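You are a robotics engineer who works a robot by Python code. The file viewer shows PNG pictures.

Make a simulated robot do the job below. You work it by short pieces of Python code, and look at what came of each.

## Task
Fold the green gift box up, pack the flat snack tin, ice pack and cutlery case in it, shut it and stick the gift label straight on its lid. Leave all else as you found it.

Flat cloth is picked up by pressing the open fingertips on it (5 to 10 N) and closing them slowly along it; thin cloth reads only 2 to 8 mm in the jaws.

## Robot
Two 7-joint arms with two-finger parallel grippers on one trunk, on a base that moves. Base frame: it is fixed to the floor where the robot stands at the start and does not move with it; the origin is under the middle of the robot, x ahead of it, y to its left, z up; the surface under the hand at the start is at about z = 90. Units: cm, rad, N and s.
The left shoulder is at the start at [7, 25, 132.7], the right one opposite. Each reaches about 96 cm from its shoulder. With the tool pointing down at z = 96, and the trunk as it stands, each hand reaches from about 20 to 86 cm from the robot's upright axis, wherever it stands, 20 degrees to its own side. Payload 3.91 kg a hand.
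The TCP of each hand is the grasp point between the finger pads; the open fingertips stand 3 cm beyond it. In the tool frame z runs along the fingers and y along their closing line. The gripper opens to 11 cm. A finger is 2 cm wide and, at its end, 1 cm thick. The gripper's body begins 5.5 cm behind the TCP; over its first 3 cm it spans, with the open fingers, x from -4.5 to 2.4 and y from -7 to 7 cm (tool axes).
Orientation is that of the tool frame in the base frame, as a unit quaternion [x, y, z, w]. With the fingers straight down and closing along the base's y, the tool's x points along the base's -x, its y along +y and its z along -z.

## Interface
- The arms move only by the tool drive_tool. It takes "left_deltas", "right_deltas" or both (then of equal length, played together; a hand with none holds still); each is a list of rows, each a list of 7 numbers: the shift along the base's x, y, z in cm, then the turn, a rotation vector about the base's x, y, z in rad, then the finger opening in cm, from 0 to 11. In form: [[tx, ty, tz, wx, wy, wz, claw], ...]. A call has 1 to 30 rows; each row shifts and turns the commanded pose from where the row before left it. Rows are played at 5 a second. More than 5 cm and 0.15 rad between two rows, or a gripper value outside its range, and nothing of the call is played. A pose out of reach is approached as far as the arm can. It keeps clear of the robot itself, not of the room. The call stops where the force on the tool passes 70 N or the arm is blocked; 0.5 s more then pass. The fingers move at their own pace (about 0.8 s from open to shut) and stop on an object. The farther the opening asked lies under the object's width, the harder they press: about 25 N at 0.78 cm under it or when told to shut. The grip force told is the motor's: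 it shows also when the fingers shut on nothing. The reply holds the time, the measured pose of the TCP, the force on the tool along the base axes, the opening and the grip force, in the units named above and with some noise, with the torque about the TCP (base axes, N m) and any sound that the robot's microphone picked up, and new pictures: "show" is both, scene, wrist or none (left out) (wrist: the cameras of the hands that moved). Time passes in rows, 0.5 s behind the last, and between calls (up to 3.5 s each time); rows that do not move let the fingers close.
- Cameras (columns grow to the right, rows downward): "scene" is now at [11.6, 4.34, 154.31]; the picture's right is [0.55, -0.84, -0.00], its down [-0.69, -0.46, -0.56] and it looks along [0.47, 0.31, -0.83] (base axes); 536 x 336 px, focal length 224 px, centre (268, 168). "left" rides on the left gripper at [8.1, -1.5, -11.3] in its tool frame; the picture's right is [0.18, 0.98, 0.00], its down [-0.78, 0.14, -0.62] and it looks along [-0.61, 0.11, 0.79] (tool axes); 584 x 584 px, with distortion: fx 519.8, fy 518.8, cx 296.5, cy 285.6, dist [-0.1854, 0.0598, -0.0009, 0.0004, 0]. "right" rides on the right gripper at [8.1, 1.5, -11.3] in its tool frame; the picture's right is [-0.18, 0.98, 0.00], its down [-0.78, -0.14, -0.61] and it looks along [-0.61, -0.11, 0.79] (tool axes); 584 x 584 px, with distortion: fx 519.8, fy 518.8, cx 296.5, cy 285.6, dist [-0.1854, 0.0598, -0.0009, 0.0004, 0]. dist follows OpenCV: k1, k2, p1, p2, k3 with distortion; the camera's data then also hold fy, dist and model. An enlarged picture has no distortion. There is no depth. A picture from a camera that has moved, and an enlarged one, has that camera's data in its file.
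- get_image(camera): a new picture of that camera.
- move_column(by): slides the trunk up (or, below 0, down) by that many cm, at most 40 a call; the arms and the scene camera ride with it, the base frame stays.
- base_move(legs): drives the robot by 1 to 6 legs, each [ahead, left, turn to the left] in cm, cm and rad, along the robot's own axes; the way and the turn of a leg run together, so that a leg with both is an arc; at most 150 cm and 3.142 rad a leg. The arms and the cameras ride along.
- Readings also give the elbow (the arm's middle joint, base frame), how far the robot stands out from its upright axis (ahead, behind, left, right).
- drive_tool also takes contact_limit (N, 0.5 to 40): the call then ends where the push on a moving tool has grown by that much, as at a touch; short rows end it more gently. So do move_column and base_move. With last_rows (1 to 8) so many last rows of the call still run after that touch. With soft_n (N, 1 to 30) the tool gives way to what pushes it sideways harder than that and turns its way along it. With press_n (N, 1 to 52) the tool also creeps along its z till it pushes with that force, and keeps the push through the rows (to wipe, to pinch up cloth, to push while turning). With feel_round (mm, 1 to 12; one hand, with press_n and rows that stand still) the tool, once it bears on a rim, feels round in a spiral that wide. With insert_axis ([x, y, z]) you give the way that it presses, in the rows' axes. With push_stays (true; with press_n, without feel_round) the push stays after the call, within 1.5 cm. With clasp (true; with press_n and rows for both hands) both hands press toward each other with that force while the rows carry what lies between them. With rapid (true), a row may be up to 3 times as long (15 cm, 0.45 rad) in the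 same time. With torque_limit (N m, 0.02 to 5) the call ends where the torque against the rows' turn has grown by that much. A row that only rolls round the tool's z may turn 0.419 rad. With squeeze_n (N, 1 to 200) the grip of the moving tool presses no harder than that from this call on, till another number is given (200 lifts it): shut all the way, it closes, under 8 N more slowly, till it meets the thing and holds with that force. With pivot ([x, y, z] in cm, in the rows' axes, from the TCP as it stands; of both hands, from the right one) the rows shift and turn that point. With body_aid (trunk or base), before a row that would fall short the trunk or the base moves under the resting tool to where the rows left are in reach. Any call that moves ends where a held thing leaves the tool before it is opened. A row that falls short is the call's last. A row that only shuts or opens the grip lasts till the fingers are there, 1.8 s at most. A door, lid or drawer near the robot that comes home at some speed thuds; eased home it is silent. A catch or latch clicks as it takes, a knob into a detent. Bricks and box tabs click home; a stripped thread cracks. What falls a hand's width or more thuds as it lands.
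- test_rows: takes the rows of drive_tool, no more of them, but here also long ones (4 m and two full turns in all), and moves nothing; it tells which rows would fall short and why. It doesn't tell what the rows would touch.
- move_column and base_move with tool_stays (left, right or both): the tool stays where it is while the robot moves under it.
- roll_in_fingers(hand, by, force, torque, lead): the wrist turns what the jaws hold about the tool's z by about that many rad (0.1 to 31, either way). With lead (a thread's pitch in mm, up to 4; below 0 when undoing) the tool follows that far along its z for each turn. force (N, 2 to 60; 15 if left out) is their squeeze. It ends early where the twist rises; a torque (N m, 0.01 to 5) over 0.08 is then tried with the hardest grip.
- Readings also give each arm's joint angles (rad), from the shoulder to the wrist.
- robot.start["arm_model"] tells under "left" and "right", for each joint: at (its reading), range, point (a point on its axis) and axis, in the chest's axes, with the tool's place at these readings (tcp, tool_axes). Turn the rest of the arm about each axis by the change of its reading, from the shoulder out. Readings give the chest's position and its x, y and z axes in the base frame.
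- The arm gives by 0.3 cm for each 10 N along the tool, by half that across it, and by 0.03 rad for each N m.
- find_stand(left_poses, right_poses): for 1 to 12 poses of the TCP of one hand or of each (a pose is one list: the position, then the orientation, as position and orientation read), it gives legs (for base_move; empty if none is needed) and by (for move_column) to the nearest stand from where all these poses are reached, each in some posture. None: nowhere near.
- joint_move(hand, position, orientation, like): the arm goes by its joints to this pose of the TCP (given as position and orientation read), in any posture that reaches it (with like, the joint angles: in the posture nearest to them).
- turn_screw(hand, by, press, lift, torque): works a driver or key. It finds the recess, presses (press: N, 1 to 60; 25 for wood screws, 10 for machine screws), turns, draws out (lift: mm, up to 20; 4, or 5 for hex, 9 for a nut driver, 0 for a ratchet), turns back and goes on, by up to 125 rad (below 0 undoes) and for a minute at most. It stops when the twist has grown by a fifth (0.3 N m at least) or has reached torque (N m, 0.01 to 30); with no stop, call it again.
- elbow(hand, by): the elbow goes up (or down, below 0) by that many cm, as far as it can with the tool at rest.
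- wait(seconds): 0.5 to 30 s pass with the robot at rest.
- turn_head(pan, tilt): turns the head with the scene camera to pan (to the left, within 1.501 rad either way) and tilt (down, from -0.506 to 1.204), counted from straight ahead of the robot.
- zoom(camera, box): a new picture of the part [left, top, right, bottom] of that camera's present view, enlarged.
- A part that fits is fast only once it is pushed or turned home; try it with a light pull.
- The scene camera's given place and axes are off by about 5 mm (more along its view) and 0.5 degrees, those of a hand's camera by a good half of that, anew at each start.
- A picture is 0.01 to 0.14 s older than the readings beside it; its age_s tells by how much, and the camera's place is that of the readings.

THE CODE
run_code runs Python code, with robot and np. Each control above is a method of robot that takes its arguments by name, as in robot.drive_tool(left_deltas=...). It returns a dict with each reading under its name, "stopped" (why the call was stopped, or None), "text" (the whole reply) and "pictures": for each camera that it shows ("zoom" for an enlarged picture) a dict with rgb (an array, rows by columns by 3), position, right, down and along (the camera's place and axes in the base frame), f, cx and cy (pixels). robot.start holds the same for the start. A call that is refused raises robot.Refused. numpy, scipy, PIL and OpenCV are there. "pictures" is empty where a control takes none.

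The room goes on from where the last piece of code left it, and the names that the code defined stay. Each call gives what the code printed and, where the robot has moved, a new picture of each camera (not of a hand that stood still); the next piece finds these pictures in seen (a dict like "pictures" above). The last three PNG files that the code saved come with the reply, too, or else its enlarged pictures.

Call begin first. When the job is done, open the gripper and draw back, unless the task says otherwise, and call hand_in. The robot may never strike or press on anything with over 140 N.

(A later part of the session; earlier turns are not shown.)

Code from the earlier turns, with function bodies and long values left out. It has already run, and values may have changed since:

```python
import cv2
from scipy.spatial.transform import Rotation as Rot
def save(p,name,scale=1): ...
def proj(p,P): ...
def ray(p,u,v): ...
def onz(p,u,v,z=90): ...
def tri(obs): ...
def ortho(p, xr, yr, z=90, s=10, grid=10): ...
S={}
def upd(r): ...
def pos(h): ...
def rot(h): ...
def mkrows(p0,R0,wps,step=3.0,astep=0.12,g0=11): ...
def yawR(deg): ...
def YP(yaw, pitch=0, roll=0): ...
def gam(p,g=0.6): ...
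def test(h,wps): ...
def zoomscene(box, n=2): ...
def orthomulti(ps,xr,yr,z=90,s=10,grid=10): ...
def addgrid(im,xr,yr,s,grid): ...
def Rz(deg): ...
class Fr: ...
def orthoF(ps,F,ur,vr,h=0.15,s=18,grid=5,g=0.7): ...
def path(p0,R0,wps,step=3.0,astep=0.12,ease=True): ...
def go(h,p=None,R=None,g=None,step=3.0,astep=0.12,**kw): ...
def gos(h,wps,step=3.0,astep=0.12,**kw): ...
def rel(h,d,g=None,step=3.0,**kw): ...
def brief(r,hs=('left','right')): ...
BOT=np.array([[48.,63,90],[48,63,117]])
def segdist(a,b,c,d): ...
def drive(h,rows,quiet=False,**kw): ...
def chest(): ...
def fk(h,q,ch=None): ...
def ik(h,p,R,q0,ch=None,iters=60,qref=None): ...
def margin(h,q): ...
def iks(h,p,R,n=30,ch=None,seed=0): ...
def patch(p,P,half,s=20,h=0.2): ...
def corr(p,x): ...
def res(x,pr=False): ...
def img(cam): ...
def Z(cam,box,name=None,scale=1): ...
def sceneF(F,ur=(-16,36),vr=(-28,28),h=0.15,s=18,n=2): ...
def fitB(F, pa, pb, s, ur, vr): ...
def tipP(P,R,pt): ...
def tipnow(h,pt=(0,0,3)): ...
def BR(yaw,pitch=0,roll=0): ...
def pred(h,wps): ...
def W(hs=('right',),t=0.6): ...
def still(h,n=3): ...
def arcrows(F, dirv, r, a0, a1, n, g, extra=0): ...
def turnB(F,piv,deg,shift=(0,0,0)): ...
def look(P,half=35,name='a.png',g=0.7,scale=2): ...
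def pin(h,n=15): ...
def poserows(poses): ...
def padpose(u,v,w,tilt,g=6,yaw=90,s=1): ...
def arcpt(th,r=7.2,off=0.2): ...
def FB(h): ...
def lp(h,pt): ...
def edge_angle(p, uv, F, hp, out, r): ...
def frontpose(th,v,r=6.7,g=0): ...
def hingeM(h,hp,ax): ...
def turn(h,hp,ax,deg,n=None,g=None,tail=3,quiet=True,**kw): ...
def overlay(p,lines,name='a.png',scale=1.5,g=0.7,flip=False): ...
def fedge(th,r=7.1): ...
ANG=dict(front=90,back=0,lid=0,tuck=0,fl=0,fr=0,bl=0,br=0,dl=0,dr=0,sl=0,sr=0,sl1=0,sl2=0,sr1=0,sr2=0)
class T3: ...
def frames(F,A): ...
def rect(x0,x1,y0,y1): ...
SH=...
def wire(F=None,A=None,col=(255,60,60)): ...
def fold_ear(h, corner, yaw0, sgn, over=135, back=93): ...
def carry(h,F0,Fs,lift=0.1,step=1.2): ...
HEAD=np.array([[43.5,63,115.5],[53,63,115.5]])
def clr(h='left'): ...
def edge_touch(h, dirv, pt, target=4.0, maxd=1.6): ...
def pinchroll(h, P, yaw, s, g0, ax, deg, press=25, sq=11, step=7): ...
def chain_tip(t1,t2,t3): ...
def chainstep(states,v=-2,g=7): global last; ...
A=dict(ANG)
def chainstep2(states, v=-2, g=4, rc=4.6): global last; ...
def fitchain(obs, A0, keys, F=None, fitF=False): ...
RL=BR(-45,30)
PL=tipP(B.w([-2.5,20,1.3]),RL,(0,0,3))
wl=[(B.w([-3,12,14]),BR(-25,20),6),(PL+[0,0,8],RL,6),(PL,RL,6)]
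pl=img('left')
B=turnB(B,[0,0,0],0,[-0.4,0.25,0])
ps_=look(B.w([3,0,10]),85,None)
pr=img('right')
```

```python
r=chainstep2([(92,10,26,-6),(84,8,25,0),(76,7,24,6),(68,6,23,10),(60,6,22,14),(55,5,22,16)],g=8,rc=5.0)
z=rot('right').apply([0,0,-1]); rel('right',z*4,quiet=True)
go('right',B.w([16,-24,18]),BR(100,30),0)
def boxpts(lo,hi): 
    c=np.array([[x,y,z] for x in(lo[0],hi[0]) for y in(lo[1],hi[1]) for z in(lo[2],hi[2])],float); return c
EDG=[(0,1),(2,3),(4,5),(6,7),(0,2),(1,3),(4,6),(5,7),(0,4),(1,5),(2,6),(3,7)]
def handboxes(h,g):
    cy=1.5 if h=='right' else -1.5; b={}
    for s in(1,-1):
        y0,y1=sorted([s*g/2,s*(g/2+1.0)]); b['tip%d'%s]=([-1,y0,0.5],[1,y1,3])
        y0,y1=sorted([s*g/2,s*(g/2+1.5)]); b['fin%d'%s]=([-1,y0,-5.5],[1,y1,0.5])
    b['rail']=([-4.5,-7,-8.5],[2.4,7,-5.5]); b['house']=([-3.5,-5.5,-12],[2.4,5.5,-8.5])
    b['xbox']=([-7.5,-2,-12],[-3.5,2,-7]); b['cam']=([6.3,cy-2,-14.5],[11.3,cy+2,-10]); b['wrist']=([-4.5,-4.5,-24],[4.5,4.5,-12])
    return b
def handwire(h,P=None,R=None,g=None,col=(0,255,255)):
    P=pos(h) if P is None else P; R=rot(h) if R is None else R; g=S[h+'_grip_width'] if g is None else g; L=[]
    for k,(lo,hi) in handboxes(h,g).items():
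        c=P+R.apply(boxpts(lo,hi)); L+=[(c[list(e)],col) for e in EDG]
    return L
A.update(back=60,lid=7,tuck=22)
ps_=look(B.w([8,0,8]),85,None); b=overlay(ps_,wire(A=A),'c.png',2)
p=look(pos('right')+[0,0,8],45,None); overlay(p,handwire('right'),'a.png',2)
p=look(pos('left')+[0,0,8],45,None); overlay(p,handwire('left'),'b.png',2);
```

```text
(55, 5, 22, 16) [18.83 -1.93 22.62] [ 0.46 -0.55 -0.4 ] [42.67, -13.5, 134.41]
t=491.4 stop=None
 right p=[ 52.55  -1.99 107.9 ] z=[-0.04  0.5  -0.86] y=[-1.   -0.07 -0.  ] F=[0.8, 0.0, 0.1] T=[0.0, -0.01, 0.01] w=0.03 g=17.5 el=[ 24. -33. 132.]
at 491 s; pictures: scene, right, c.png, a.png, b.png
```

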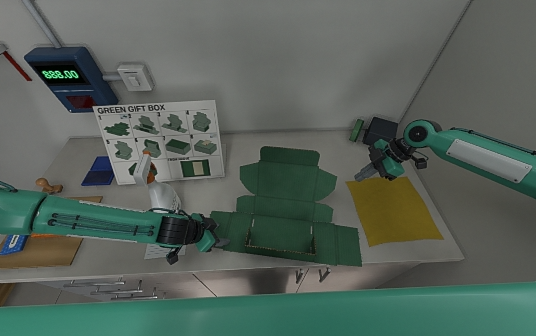

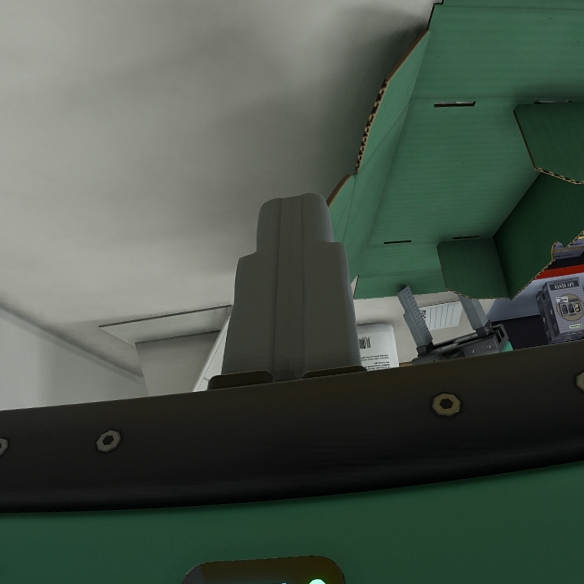

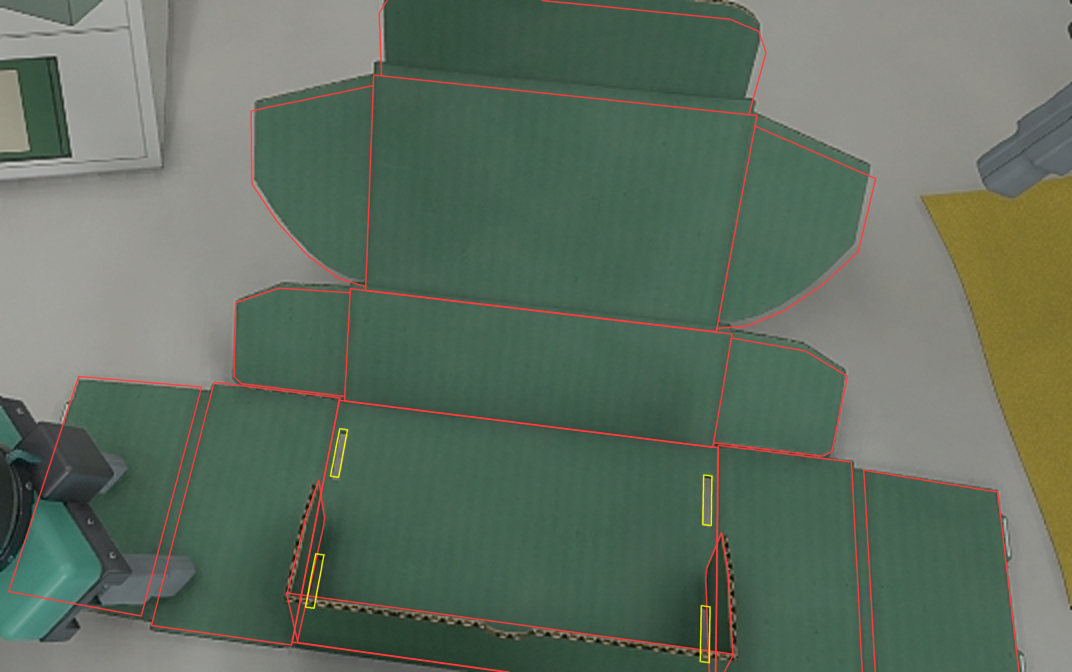

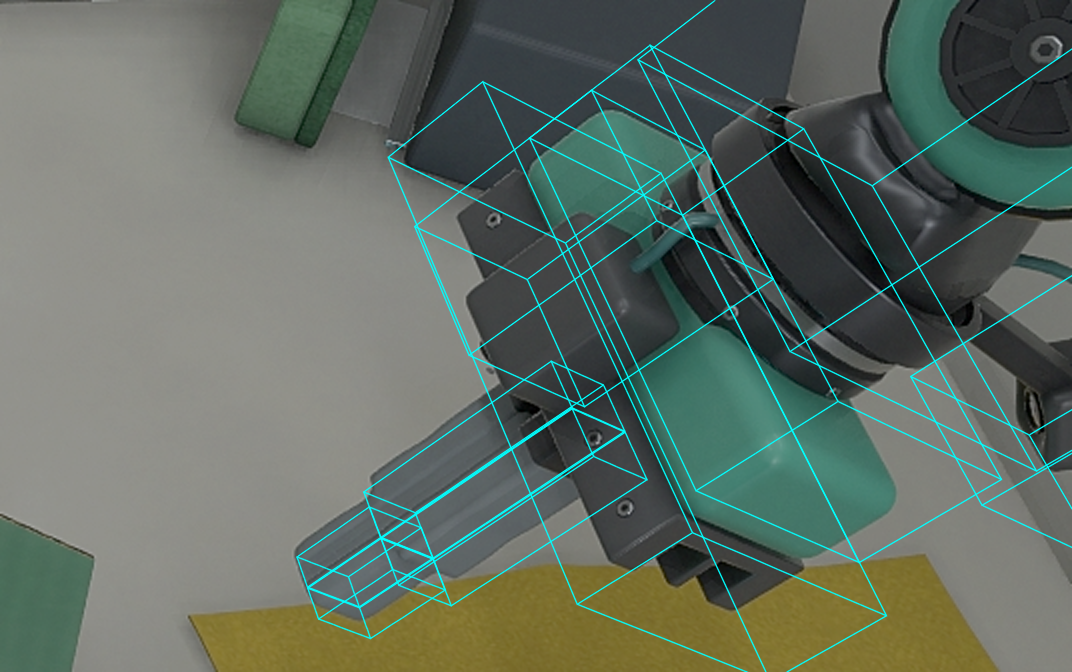

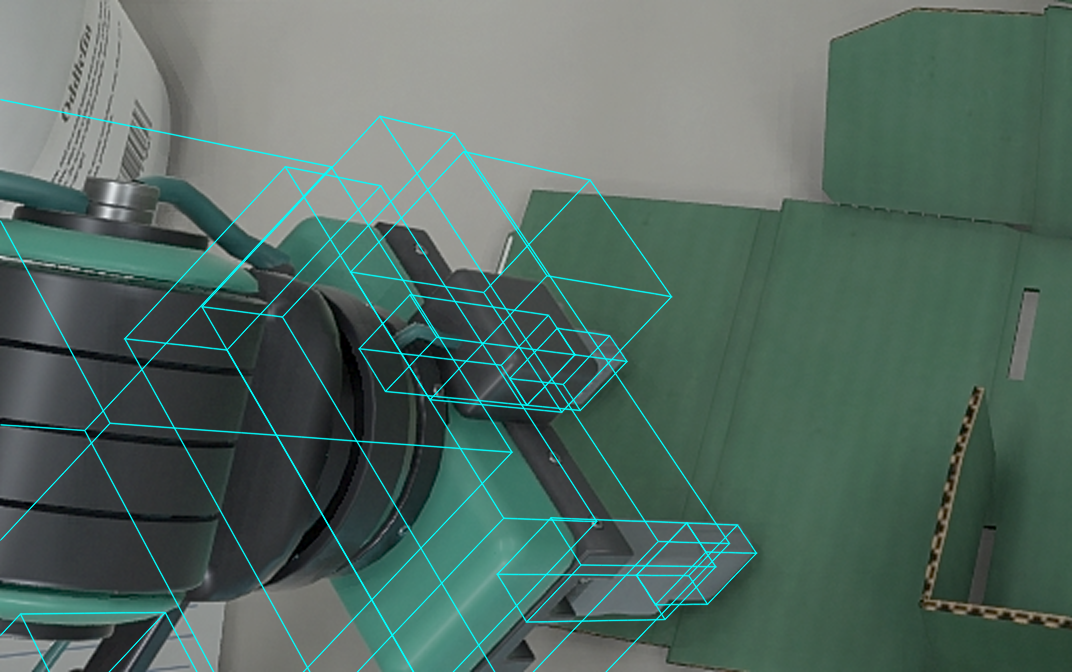

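```python
def handboxes(h,g):
    cy=1.5 if h=='right' else -1.5; b={}
    for s in(1,-1):
        y0,y1=sorted([s*g/2,s*(g/2+1.0)]); b['tip%d'%s]=([-1,y0,0.5],[1,y1,3])
        y0,y1=sorted([s*g/2,s*(g/2+1.5)]); b['fin%d'%s]=([-1,y0,-5.5],[1,y1,0.5])
    b['rail']=([-2.4,-max(6.2,g/2+1.5),-7],[2.4,max(6.2,g/2+1.5),-5.5]); b['house']=([-2.5,-6.1,-11.2],[2.5,6.1,-7])
    b['xbox']=([-4.6,-1.7,-10],[-2.4,1.7,-5.8]); b['cam']=([6.5,cy-1.8,-14.5],[11,cy+1.8,-10.3]); b['stalk']=([3,cy-1,-15.5],[8,cy+1,-12.5]); b['wrist']=([-4.3,-4.3,-24],[4.3,4.3,-11.2])
    return b
from matplotlib.path import Path as MPath
```

```text
Traceback (most recent call last):
  File "code80", line 10, in <module>
    from matplotlib.path import Path as MPath
ModuleNotFoundError: No module named 'matplotlib'
at 491 s; pictures: none, as the robot has not moved
```

```python
PPTS={}
for k,s in SH.items():
    s=np.array(s,np.float32); xs=np.arange(s[:,0].min(),s[:,0].max()+.01,0.5); ys=np.arange(s[:,1].min(),s[:,1].max()+.01,0.5)
    pts=[(x,y,0) for x in xs for y in ys if cv2.pointPolygonTest(s,(float(x),float(y)),False)>=0]
    for a,b in zip(s,np.roll(s,-1,0)): pts+=[(*q,0) for q in np.linspace(a,b,int(np.linalg.norm(b-a)/0.4)+2)]
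    PPTS[k]=np.array(pts)
def gaps(h,P,R,g,A=None,F=None,lim=1.5,skip=()):
    f=frames(F or B,A or ANG); out={}; Ri=R.inv(); hb=handboxes(h,g)
    for k in SH:
        Q=Ri.apply(f[k](PPTS[k])-P)
        for n,(lo,hi) in hb.items():
            if n[:3] in skip: continue
            q=np.maximum(np.array(lo)-Q,Q-np.array(hi)); d=np.linalg.norm(np.maximum(q,0),axis=1)+np.minimum(q.max(1),0)
            m=d.min()-0.15
            if m<lim: out[n+'/'+k]=round(float(m),1)
    for n,(lo,hi) in hb.items():
        z=(P+R.apply(boxpts(lo,hi)))[:,2].min()-90
        if z<lim and n[:3] not in skip: out[n+'/table']=round(float(z),1)
    return out
def pushpose(t1,t2,r,yaw,lean,v=-2):
    a=np.radians([t1,t1+t2]); u=6.85+7.3*np.cos(a[0])+(r-7.3)*np.cos(a[1])+0.15*np.sin(a[1]); w=0.15+7.3*np.sin(a[0])+(r-7.3)*np.sin(a[1])-0.15*np.cos(a[1])
    R=BR(yaw,lean); n=B.d([-np.sin(a[1]),0,np.cos(a[1])])
    c=R.apply(boxpts([-1,-1,2.9],[1,1,3])); k=np.argmax(c@n); ctr=R.apply([0,0,3]); off=ctr+n*((c[k]-ctr)@n)
    return (B.w([u,v,w])-off,R,0)
plan=[(52,4,19,155,42),(60,5,18.7,155,42),(70,7,18,155,36),(80,8,17,155,30),(90,8,16,155,24),(100,8,15,155,18),(110,7,14,155,12),(118,7,13.3,155,6),(125,7,12.7,155,0)]
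ps=[pushpose(*x) for x in plan]
for x,p in zip(plan,ps):
    A.update(back=max(58,x[0]),lid=x[1],tuck=22); print(x,gaps('right',*p,A=A))
pre=[(B.w([24,-12,22]),BR(130,35),0),(ps[0][0]+B.d([2,0,2]),ps[0][1],0)]
pred('right',pre+ps[::2]); test('right',pre+ps)
```

```text
(52, 4, 19, 155, 42) {}
(60, 5, 18.7, 155, 42) {'tip1/lid': 0.0, 'fin1/lid': 0.5, 'tip-1/lid': 0.4, 'fin-1/lid': 1.2, 'tip1/tuck': 0.5, 'fin1/tuck': 0.5, 'tip-1/tuck': 0.8, 'fin-1/tuck': 1.2, 'rail/tuck': 1.0}
(70, 7, 18, 155, 36) {'tip1/lid': 0.0, 'fin1/lid': 0.7, 'tip-1/lid': 0.4, 'fin-1/lid': 1.3, 'tip1/tuck': 0.8, 'fin1/tuck': 0.7, 'tip-1/tuck': 1.2, 'fin-1/tuck': 1.3}
(80, 8, 17, 155, 30) {'tip1/lid': 0.1, 'fin1/lid': 0.9, 'tip-1/lid': 0.4, 'fin-1/lid': 1.5, 'tip1/tuck': 1.4, 'fin1/tuck': 1.2}
(90, 8, 16, 155, 24) {'tip1/lid': 0.1, 'fin1/lid': 1.0, 'tip-1/lid': 0.5}
(100, 8, 15, 155, 18) {'tip1/lid': 0.1, 'fin1/lid': 1.2, 'tip-1/lid': 0.5}
(110, 7, 14, 155, 12) {'tip1/lid': 0.0, 'fin1/lid': 1.3, 'tip-1/lid': 0.4}
(118, 7, 13.3, 155, 6) {'tip1/lid': 0.1, 'fin1/lid': 1.5, 'tip-1/lid': 0.4}
(125, 7, 12.7, 155, 0) {'tip1/lid': 0.1, 'tip-1/lid': 0.3}
 pred right err 0.00 q [ 1.18  0.7  -1.27  1.31  1.88 -1.51 -1.55] elbow [ 37. -21. 130.] wrist [ 68.  -0. 128.] bottle 67.0
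 pred right err 0.00 q [ 1.2   0.38 -1.33  0.98  1.91 -1.74 -1.93] elbow [ 42.  -9. 128.] wrist [ 73.  12. 123.] bottle 57.3
 pred right err 0.00 q [ 1.16  0.41 -1.34  1.05  1.9  -1.69 -1.91] elbow [ 41. -10. 127.] wrist [ 71.  12. 121.] bottle 56.1
 pred right err 0.00 q [ 1.16  0.54 -1.35  1.43  1.85 -1.59 -1.68] elbow [ 40. -15. 127.] wrist [ 63.  13. 125.] bottle 52.5
 pred right err 0.00 q [ 1.16  0.61 -1.43  1.76  1.64 -1.48 -1.42] elbow [ 38. -18. 128.] wrist [ 54.  16. 126.] bottle 48.2
 pred right err 0.00 q [ 1.16  0.61 -1.53  1.97  1.38 -1.44 -1.18] elbow [ 38. -18. 128.] wrist [ 45.  19. 125.] bottle 45.1
 pred right err 0.00 q [ 1.15  0.55 -1.65  2.07  1.11 -1.49 -0.97] elbow [ 39. -16. 127.] wrist [ 39.  21. 123.] bottle 43.0
every row is in reach
at 491 s; pictures: scene
```

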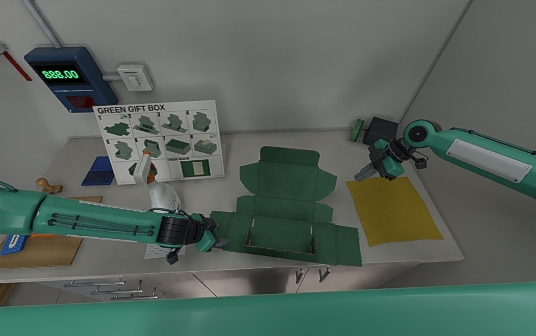

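```python
ANG.update(back=58,lid=4,tuck=22)
def check(h,wps,A=None,lim=1.0,verbose=True,skip=()):
    q=np.array(S[h+'_joint angles']); p0,R0=pos(h),rot(h); worst={}; emin=1e9; bmin=1e9; err=0
    for wp in wps:
        for row in mkrows(p0,R0,[wp],2,0.12):
            p0=p0+np.array(row[:3]); R0=Rot.from_rotvec(row[3:6])*R0
            q,e,pts=ik(h,p0,R0,q); err=max(err,e); emin=min(emin,pts[3][1]-0.065*(pts[3][0]-43))
            bmin=min(bmin,segdist(pts[3],pts[5],*BOT),segdist(pts[3],pts[5],*HEAD),segdist(pts[5],p0,*BOT))
            for k,v in gaps(h,p0,R0,wp[2],A,lim=lim,skip=skip).items(): worst[k]=min(worst.get(k,9),v)
    if verbose: print('check',h,'ikerr %.1f'%err,'elbow y %.0f'%emin,'bottle %.0f'%bmin,worst)
    return err,emin,bmin,worst
pre=[(B.w([24,-22,20]),BR(115,30),0),(B.w([24,-10,22]),BR(135,38),0),(ps[0][0]+B.d([2,0,1]),ps[0][1],0),ps[0]]
res_=check('right',pre)
A.update(back=128,lid=8); print(gaps('left',pos('left'),rot('left'),6,A,lim=3))
if not res_[3] and res_[1]>-33:
    r=gos('right',pre)
    r=drive('right',poserows(ps[:4])+still('right',3)); print(FB('right'))
    r=drive('right',poserows(ps[3:7])+still('right',3)); print(FB('right'))
    A.update(back=110,lid=7); pl=img('left'); overlay(pl,wire(A=A),'a.png',1.5)
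    ps_=look(B.w([3,0,10]),85,None); b=overlay(ps_,wire(A=A),'c.png',2)
```

```text
check right ikerr 0.0 elbow y -31 bottle 46 {}
{'xbox/dl': 2.7, 'tip-1/sl': 0.1, 'fin-1/sl': 2.2, 'tip1/sl2': 0.1, 'fin1/sl2': 2.2, 'tip-1/sl2': 0.6, 'fin-1/sl2': 2.2, 'tip1/table': 0.3, 'fin1/table': 2.5, 'tip-1/table': 0.3, 'fin-1/table': 2.5}
t=495.3 stop=None
 right p=[ 59.9   18.37 107.3 ] z=[-0.57  0.35 -0.74] y=[-0.52 -0.86  0.  ] F=[-0.4, -0.5, 0.3] T=[-0.01, 0.02, -0.02] w=0.03 g=17.2 el=[ 41. -10. 126.]
t=497.1 stop=None
 right p=[ 50.07  19.54 109.53] z=[-0.43  0.26 -0.87] y=[-0.52 -0.85  0.  ] F=[0.7, -0.6, 0.0] T=[-0.03, -0.02, -0.03] w=0.03 g=17.4 el=[ 39. -17. 128.]
[ 0.76 -0.52  0.  ]
t=498.4 stop=None
 right p=[ 41.84  20.96 106.84] z=[-0.18  0.11 -0.98] y=[-0.52 -0.86  0.  ] F=[0.9, 0.2, 1.2] T=[0.06, 0.01, -0.03] w=0.03 g=17.4 el=[ 38. -18. 127.]
[0.87 0.29 1.2 ]
at 498 s; pictures: scene, right, a.png, c.png
```

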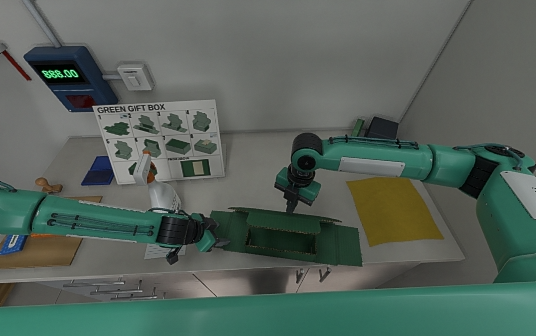

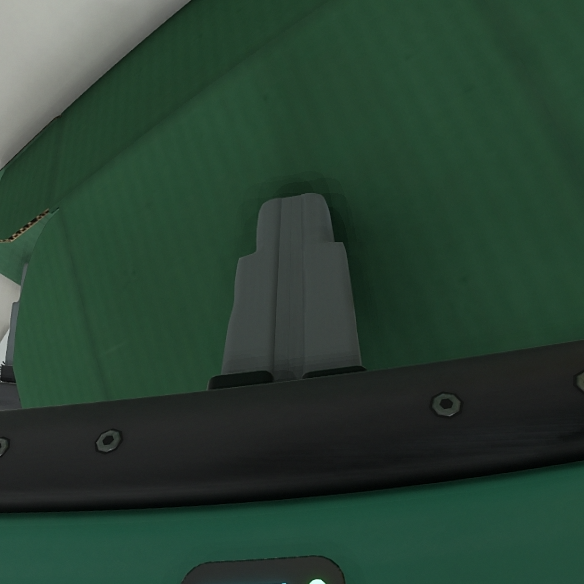

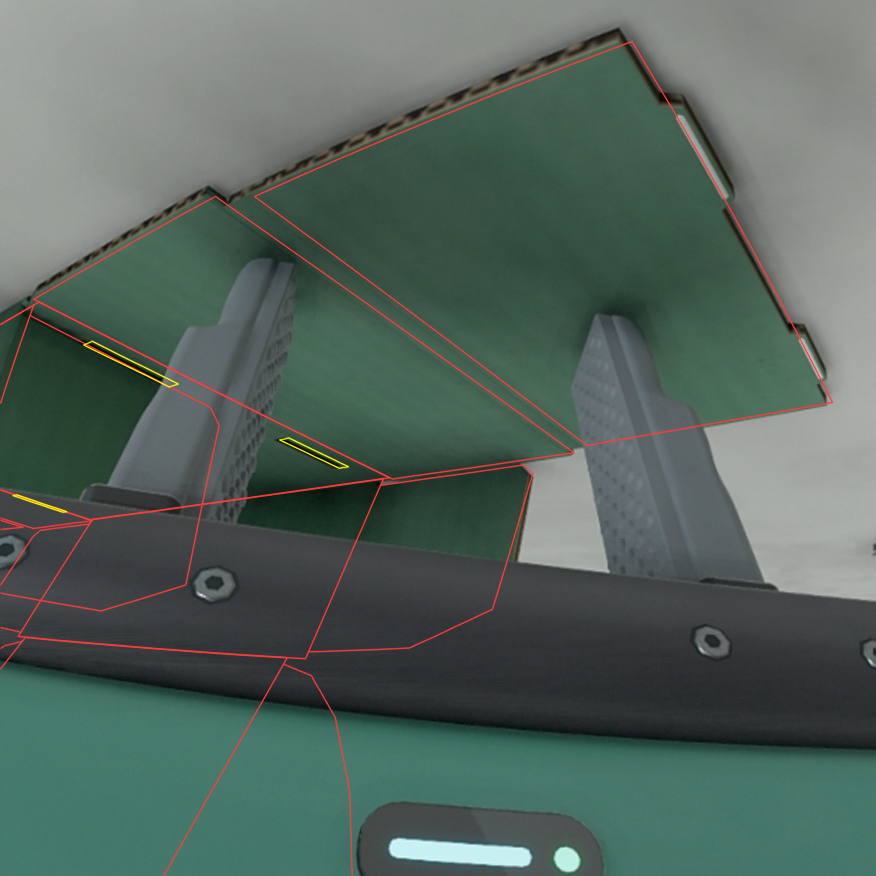

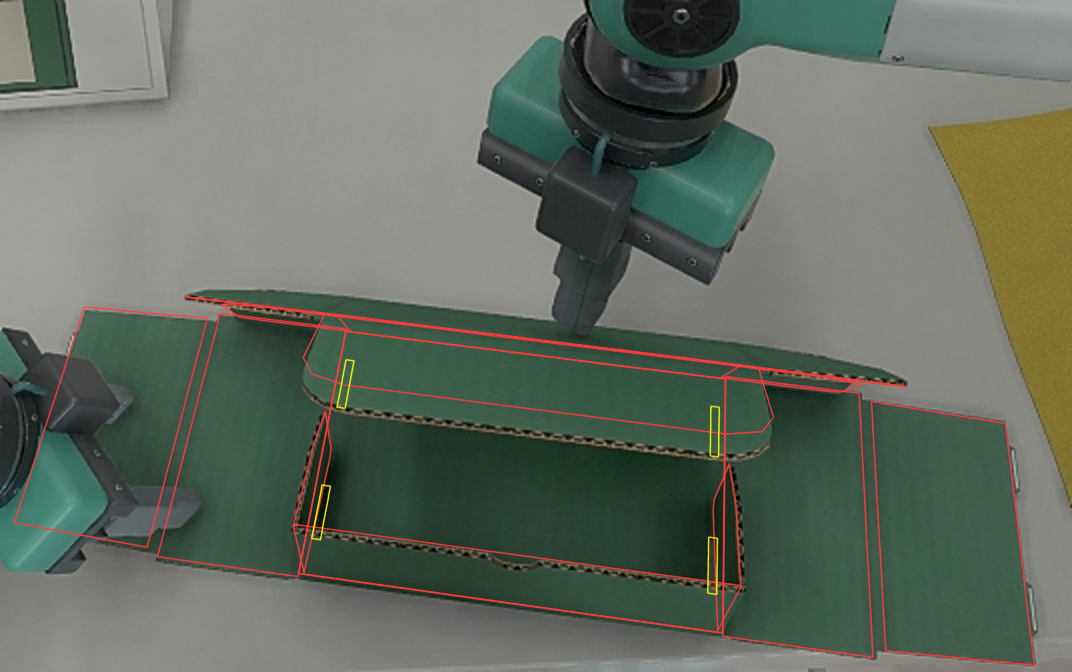

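```python
ps2=[ps[6],pushpose(118,8,13.3,155,6),pushpose(125,9,12.7,155,0)]
r=drive('right',poserows(ps2)+still('right',3)); print(FB('right'))
A.update(back=125,lid=9); ps_=look(B.w([3,0,10]),85,None); b=overlay(ps_,wire(A=A),'a.png',2)
ps3=[ps2[-1],pushpose(115,5,13,155,8),pushpose(100,3,14,155,18),pushpose(88,2,15,155,28),pushpose(72,0,16,155,38)]
r=drive('right',poserows(ps3)+still('right',8))
A.update(back=88,lid=5,tuck=25); ps_=look(B.w([3,0,10]),85,None); b=overlay(ps_,wire(A=A),'c.png',2)
```

```text
t=499.5 stop=None
 right p=[ 38.68  21.1  104.08] z=[-0. -0. -1.] y=[-0.52 -0.86  0.  ] F=[-0.2, 0.3, 2.1] T=[0.0, 0.01, -0.02] w=0.03 g=17.8 el=[ 39. -16. 126.]
[-0.23  0.28  2.1 ]
t=502.6 stop=None
 right p=[ 53.85  19.01 107.36] z=[-0.53  0.32 -0.79] y=[-0.52 -0.86  0.  ] F=[-0.8, 0.1, 0.1] T=[-0.01, 0.03, 0.0] w=0.03 g=17.5 el=[ 39. -15. 127.]
at 503 s; pictures: scene, right, a.png, c.png
```

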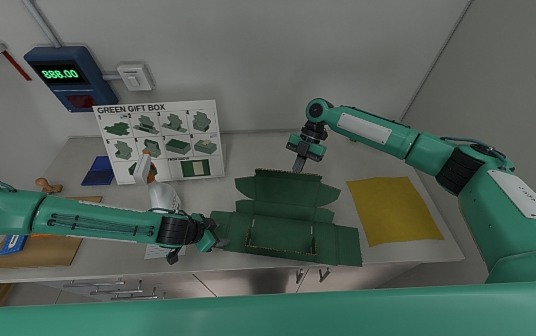

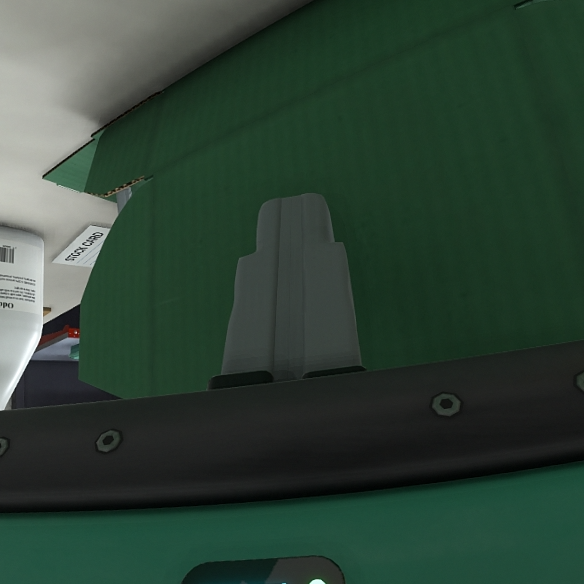

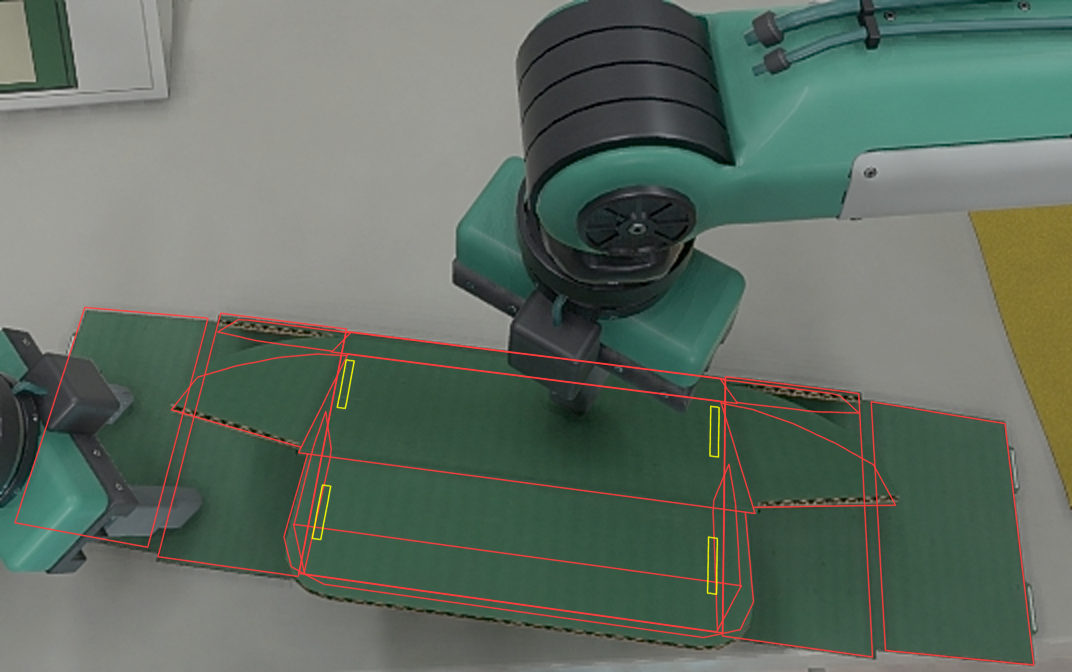

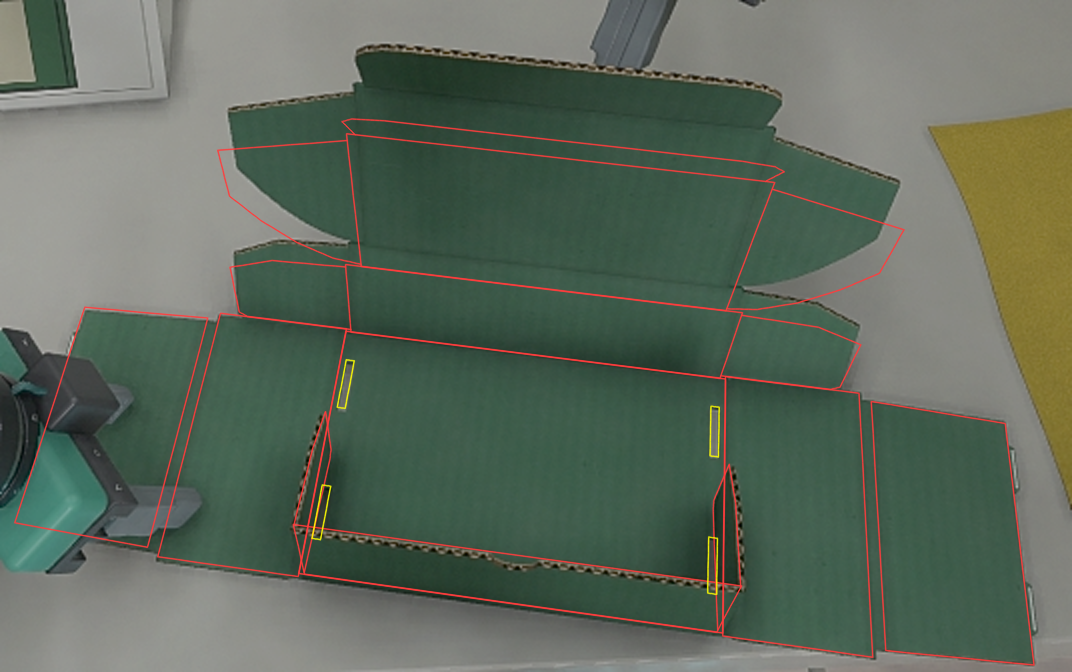

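```python
ps4=[ps3[-1],pushpose(85,5,14,155,32),pushpose(95,7,12.5,155,24),pushpose(110,9,11.5,155,14),pushpose(120,10,11,155,6),pushpose(128,11,11,155,0)]
r=drive('right',poserows(ps4)+still('right',4)); print(FB('right'))
A.update(back=128,lid=11); ps_=look(B.w([3,0,10]),85,None); b=overlay(ps_,wire(A=A),'a.png',2)
ps3=[ps4[-1],pushpose(115,5,12,155,10),pushpose(100,3,14,155,20),pushpose(88,2,15,155,28),pushpose(72,0,16,155,38)]
r=drive('right',poserows(ps3)+still('right',8))
A.update(back=85,lid=6,tuck=25); ps_=look(B.w([3,0,10]),85,None); b=overlay(ps_,wire(A=A),'c.png',2)
```

```text
t=504.9 stop=None
 right p=[ 39.46  21.31 102.22] z=[ 0.  0. -1.] y=[-0.51 -0.86 -0.  ] F=[0.9, -0.4, 0.6] T=[-0.02, -0.03, 0.03] w=0.03 g=17.2 el=[ 39. -15. 126.]
[ 0.94 -0.3   0.6 ]
t=508.0 stop=None
 right p=[ 54.03  18.85 107.43] z=[-0.53  0.32 -0.79] y=[-0.52 -0.86  0.  ] F=[-0.1, -0.4, -0.2] T=[0.01, 0.0, -0.05] w=0.03 g=17.2 el=[ 40. -15. 127.]
at 508 s; pictures: scene, a.png, c.png
```

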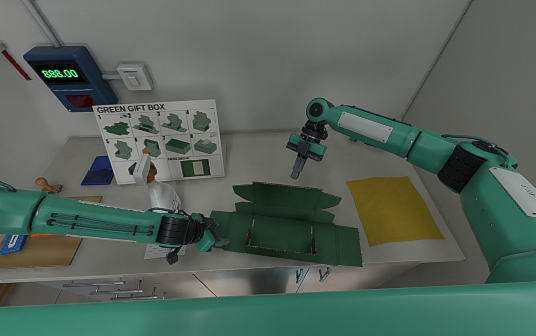

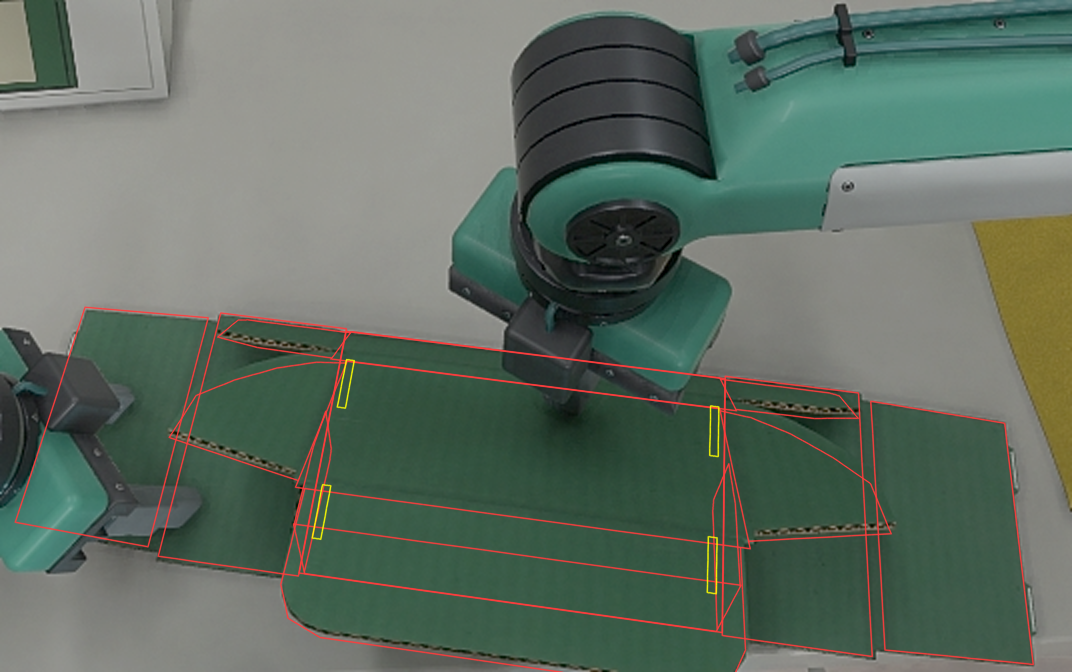

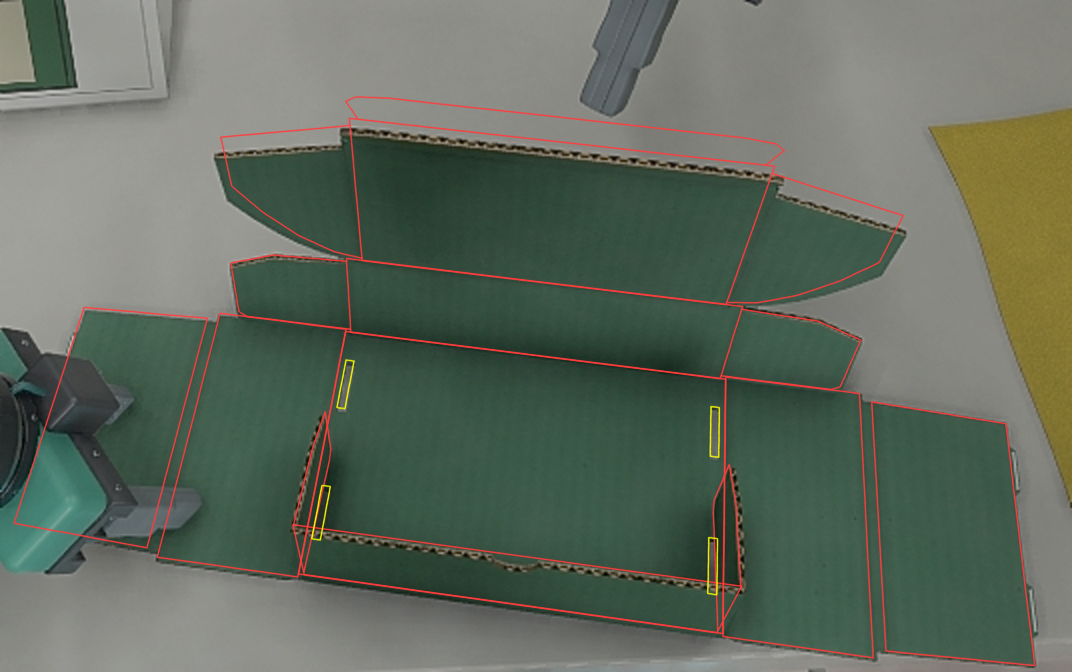

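```python
ANG.update(back=85,lid=11,tuck=27)
def touchpose(panel,xy,R,A,side=-1,g=0):
    # closed fingertips against a panel's face; side=-1: the outer (printed) face
    f=frames(B,A)[panel]; n=f.R.apply([0,0,-side]); P=f([xy[0],xy[1],0.15*side])
    c=R.apply(boxpts([-1,-1,2.9],[1,1,3])); k=np.argmax(c@n); ctr=R.apply([0,0,3]); off=ctr+n*((c[k]-ctr)@n)
    return (P-off,R,g)
def earplan(key,s,angs):
    out=[]
    for e in angs:
        A=dict(ANG); A[key]=e
        yaw=(135-max(e,0)*(125/135))*s; pit=32
        p=touchpose(key,(4.7,3.6*s),BR(yaw,pit),A); A[key]=max(e,0); out.append(p)
        print(e,{k:v for k,v in gaps('right' if s>0 else 'left',*p,A=A,lim=1.2).items() if not k.endswith('/'+key) or k[:3] not in('tip','fin')})
    return out
pe=earplan('br',1,[-15,0,15,30,45,60,75,90,105,120,135])
pre=[(B.w([20,-14,16]),BR(140,32),0),(pe[0][0]+B.d([3,-2,3]),pe[0][1],0),pe[0]]
check('right',pre); check('right',pre+pe,lim=-5); test('right',pre+pe)
```

```text
-15 {}
0 {}
15 {'xbox/dr': 0.4}
30 {'xbox/dr': -0.2}
45 {'xbox/dr': -0.1}
60 {}
75 {}
90 {}
105 {'tip1/fr': 0.9, 'fin1/fr': 0.4}
120 {'tip1/fr': 0.6, 'fin1/fr': 0.5, 'tip-1/fr': 0.7, 'fin-1/fr': 0.6}
135 {'fin-1/fr': 1.0}
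check right ikerr 0.0 elbow y -26 bottle 46 {}
check right ikerr 0.0 elbow y -31 bottle 46 {}
every row is in reach
at 508 s; pictures: scene
```

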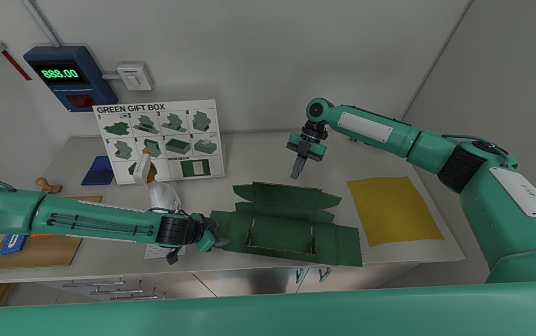

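```python
r=upd(robot.base_move(legs=[[0,5,0]],tool_stays='both')); brief(r); print(S['robot x, y, heading'],clr())
pin('left',20)
def earplan(key,s,angs):
    out=[]
    for e in angs:
        A=dict(ANG); A[key]=e
        yaw=np.interp(e,[0,50,90,135],[125,75,45,5])*s; pit=np.interp(e,[0,50,90,135],[48,46,30,25])
        p=touchpose(key,(np.interp(e,[0,50,90],[4.9,4.9,4.2]),3.8*s),BR(yaw,pit),A); A[key]=max(e,0); out.append(p)
        print(e,{k:v for k,v in gaps('right' if s>0 else 'left',*p,A=A,lim=1.2).items() if not k.endswith('/'+key) or k[:3] not in('tip','fin')})
    return out
pe=earplan('br',1,[-15,0,15,30,45,60,75,90,105,120,135])
pre=[(B.w([20,-14,14]),BR(135,42),0),(pe[0][0]+B.d([3,-2,3]),pe[0][1],0),pe[0]]
check('right',pre); check('right',pre+pe,lim=-5); test('right',pre+pe)
```

```text
t=510.2 stop=None
 left p=[38.17 44.2  93.43] z=[ 0.32 -0.39 -0.86] y=[ 0.78  0.63 -0.  ] F=[-1.3, 0.2, 18.0] T=[0.03, -0.13, 0.07] w=6.09 g=1.0 el=[ 29.  84. 128.]
 right p=[ 53.87  18.77 107.48] z=[-0.53  0.32 -0.79] y=[-0.52 -0.86  0.  ] F=[0.0, 0.2, -0.8] T=[0.0, -0.02, -0.01] w=0.03 g=17.5 el=[ 38. -13. 127.]
[-2.72, 31.17, 0.071] (12.4, 17.0)
t=511.9 stop=None
 left p=[38.17 44.2  93.43] z=[ 0.32 -0.39 -0.86] y=[ 0.78  0.63 -0.  ] F=[-2.2, 0.6, 18.8] T=[0.03, -0.17, 0.08] w=6.09 g=1.2 el=[ 29.  84. 128.]
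-15 {}
0 {}
15 {}
30 {}
45 {}
60 {}
75 {}
90 {}
105 {'tip1/fr': 1.1, 'fin1/fr': 0.7}
120 {'tip1/fr': 1.1, 'fin1/fr': 1.1}
135 {}
check right ikerr 0.0 elbow y -23 bottle 46 {}
check right ikerr 0.0 elbow y -29 bottle 46 {}
every row is in reach
at 512 s; pictures: scene
```

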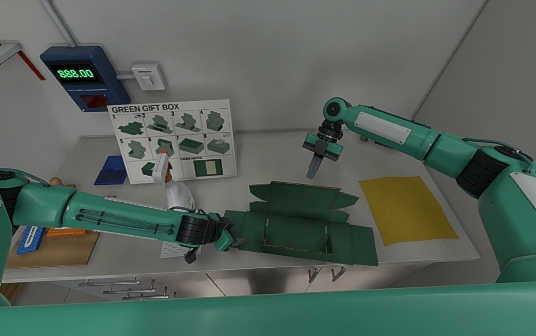

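```python
pin('left',35)
r=gos('right',pre)
r=drive('right',poserows(pe[:6])+still('right',3)); print(FB('right'))
A=dict(ANG); A['br']=60; ps_=look(B.w([3,-4,6]),70,None); b=overlay(ps_,wire(A=A),'c.png',2)
overlay(img('right'),wire(A=A),'a.png',1.5);
```

```text
t=513.5 stop=None
 left p=[38.16 44.21 93.42] z=[ 0.32 -0.4  -0.86] y=[ 0.78  0.63 -0.  ] F=[-1.9, 1.1, 34.8] T=[-0.03, -0.16, 0.1] w=6.09 g=0.0 el=[ 29.  84. 128.]
t=517.1 stop=None
 right p=[48.53  5.49 95.86] z=[-0.36  0.65 -0.67] y=[-0.87 -0.49  0.  ] F=[1.3, 0.5, 0.1] T=[0.01, 0.02, 0.0] w=0.03 g=17.8 el=[ 26. -23. 124.]
t=519.6 stop=None
 right p=[40.8   6.97 96.6 ] z=[ 0.32  0.59 -0.74] y=[-0.88  0.48  0.  ] F=[2.3, -1.4, 0.1] T=[0.0, -0.04, -0.05] w=0.03 g=17.4 el=[ 16. -30. 129.]
[ 2.43 -1.15  0.1 ]
at 520 s; pictures: scene, right, c.png, a.png
```

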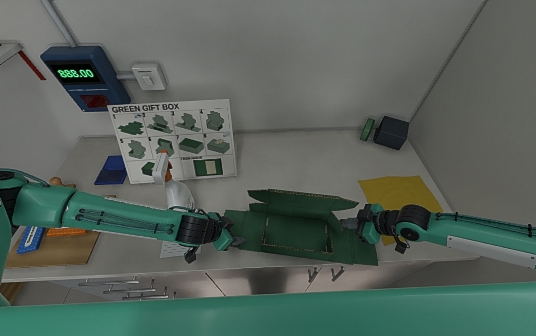

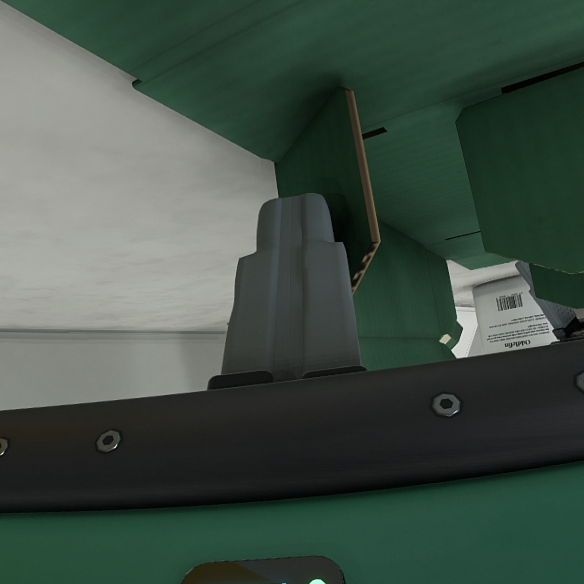

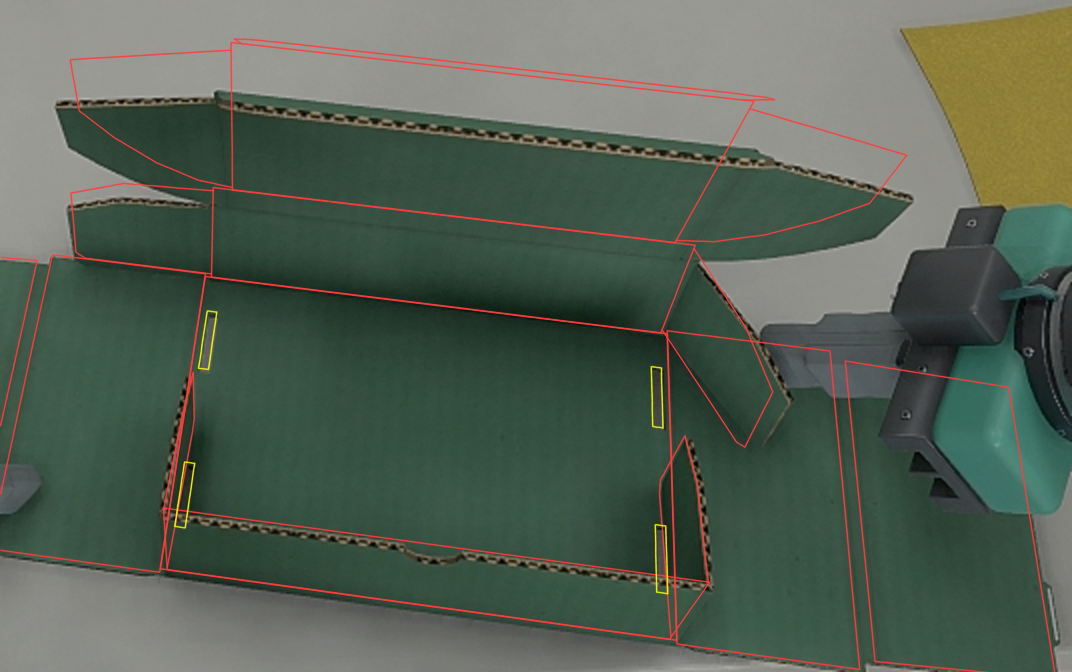

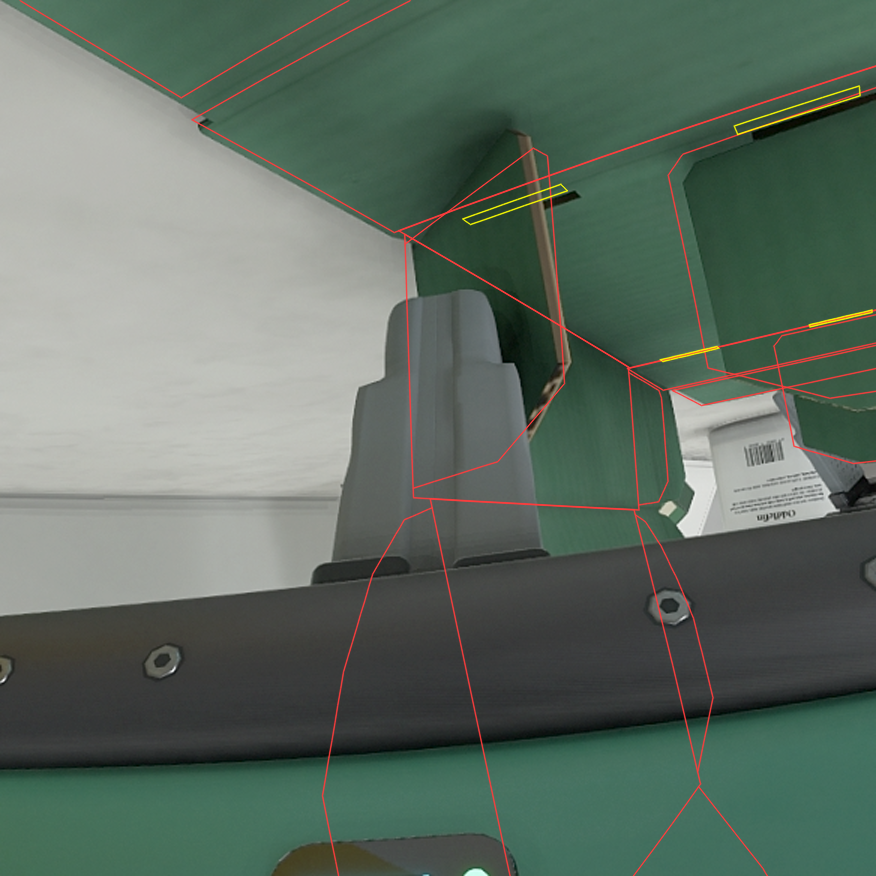

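```python
for i in range(5,10):
    r=drive('right',poserows(pe[i:i+2])+still('right',2),quiet=True); print(i,FB('right'),S['right_elbow'])
    if r['bad'] or np.linalg.norm(FB('right'))>6: break
A=dict(ANG); A['br']=135; ps_=look(B.w([3,-4,6]),70,None); b=overlay(ps_,wire(A=A),'c.png',2)
overlay(img('right'),wire(A=A),'a.png',1.5);
```

```text
5 [ 0.19 -0.88 -0.1 ] [15.47, -29.41, 126.85]
6 [ 0.2  -0.98 -0.2 ] [16.63, -27.79, 123.43]
7 [ 0.26 -0.58 -1.6 ] [16.55, -25.47, 120.16]
8 [ 0.85 -1.42  0.4 ] [17.4, -22.97, 116.14]
9 [-0.28 -2.14  0.  ] [17.94, -19.38, 112.99]
at 524 s; pictures: scene, right, c.png, a.png
```

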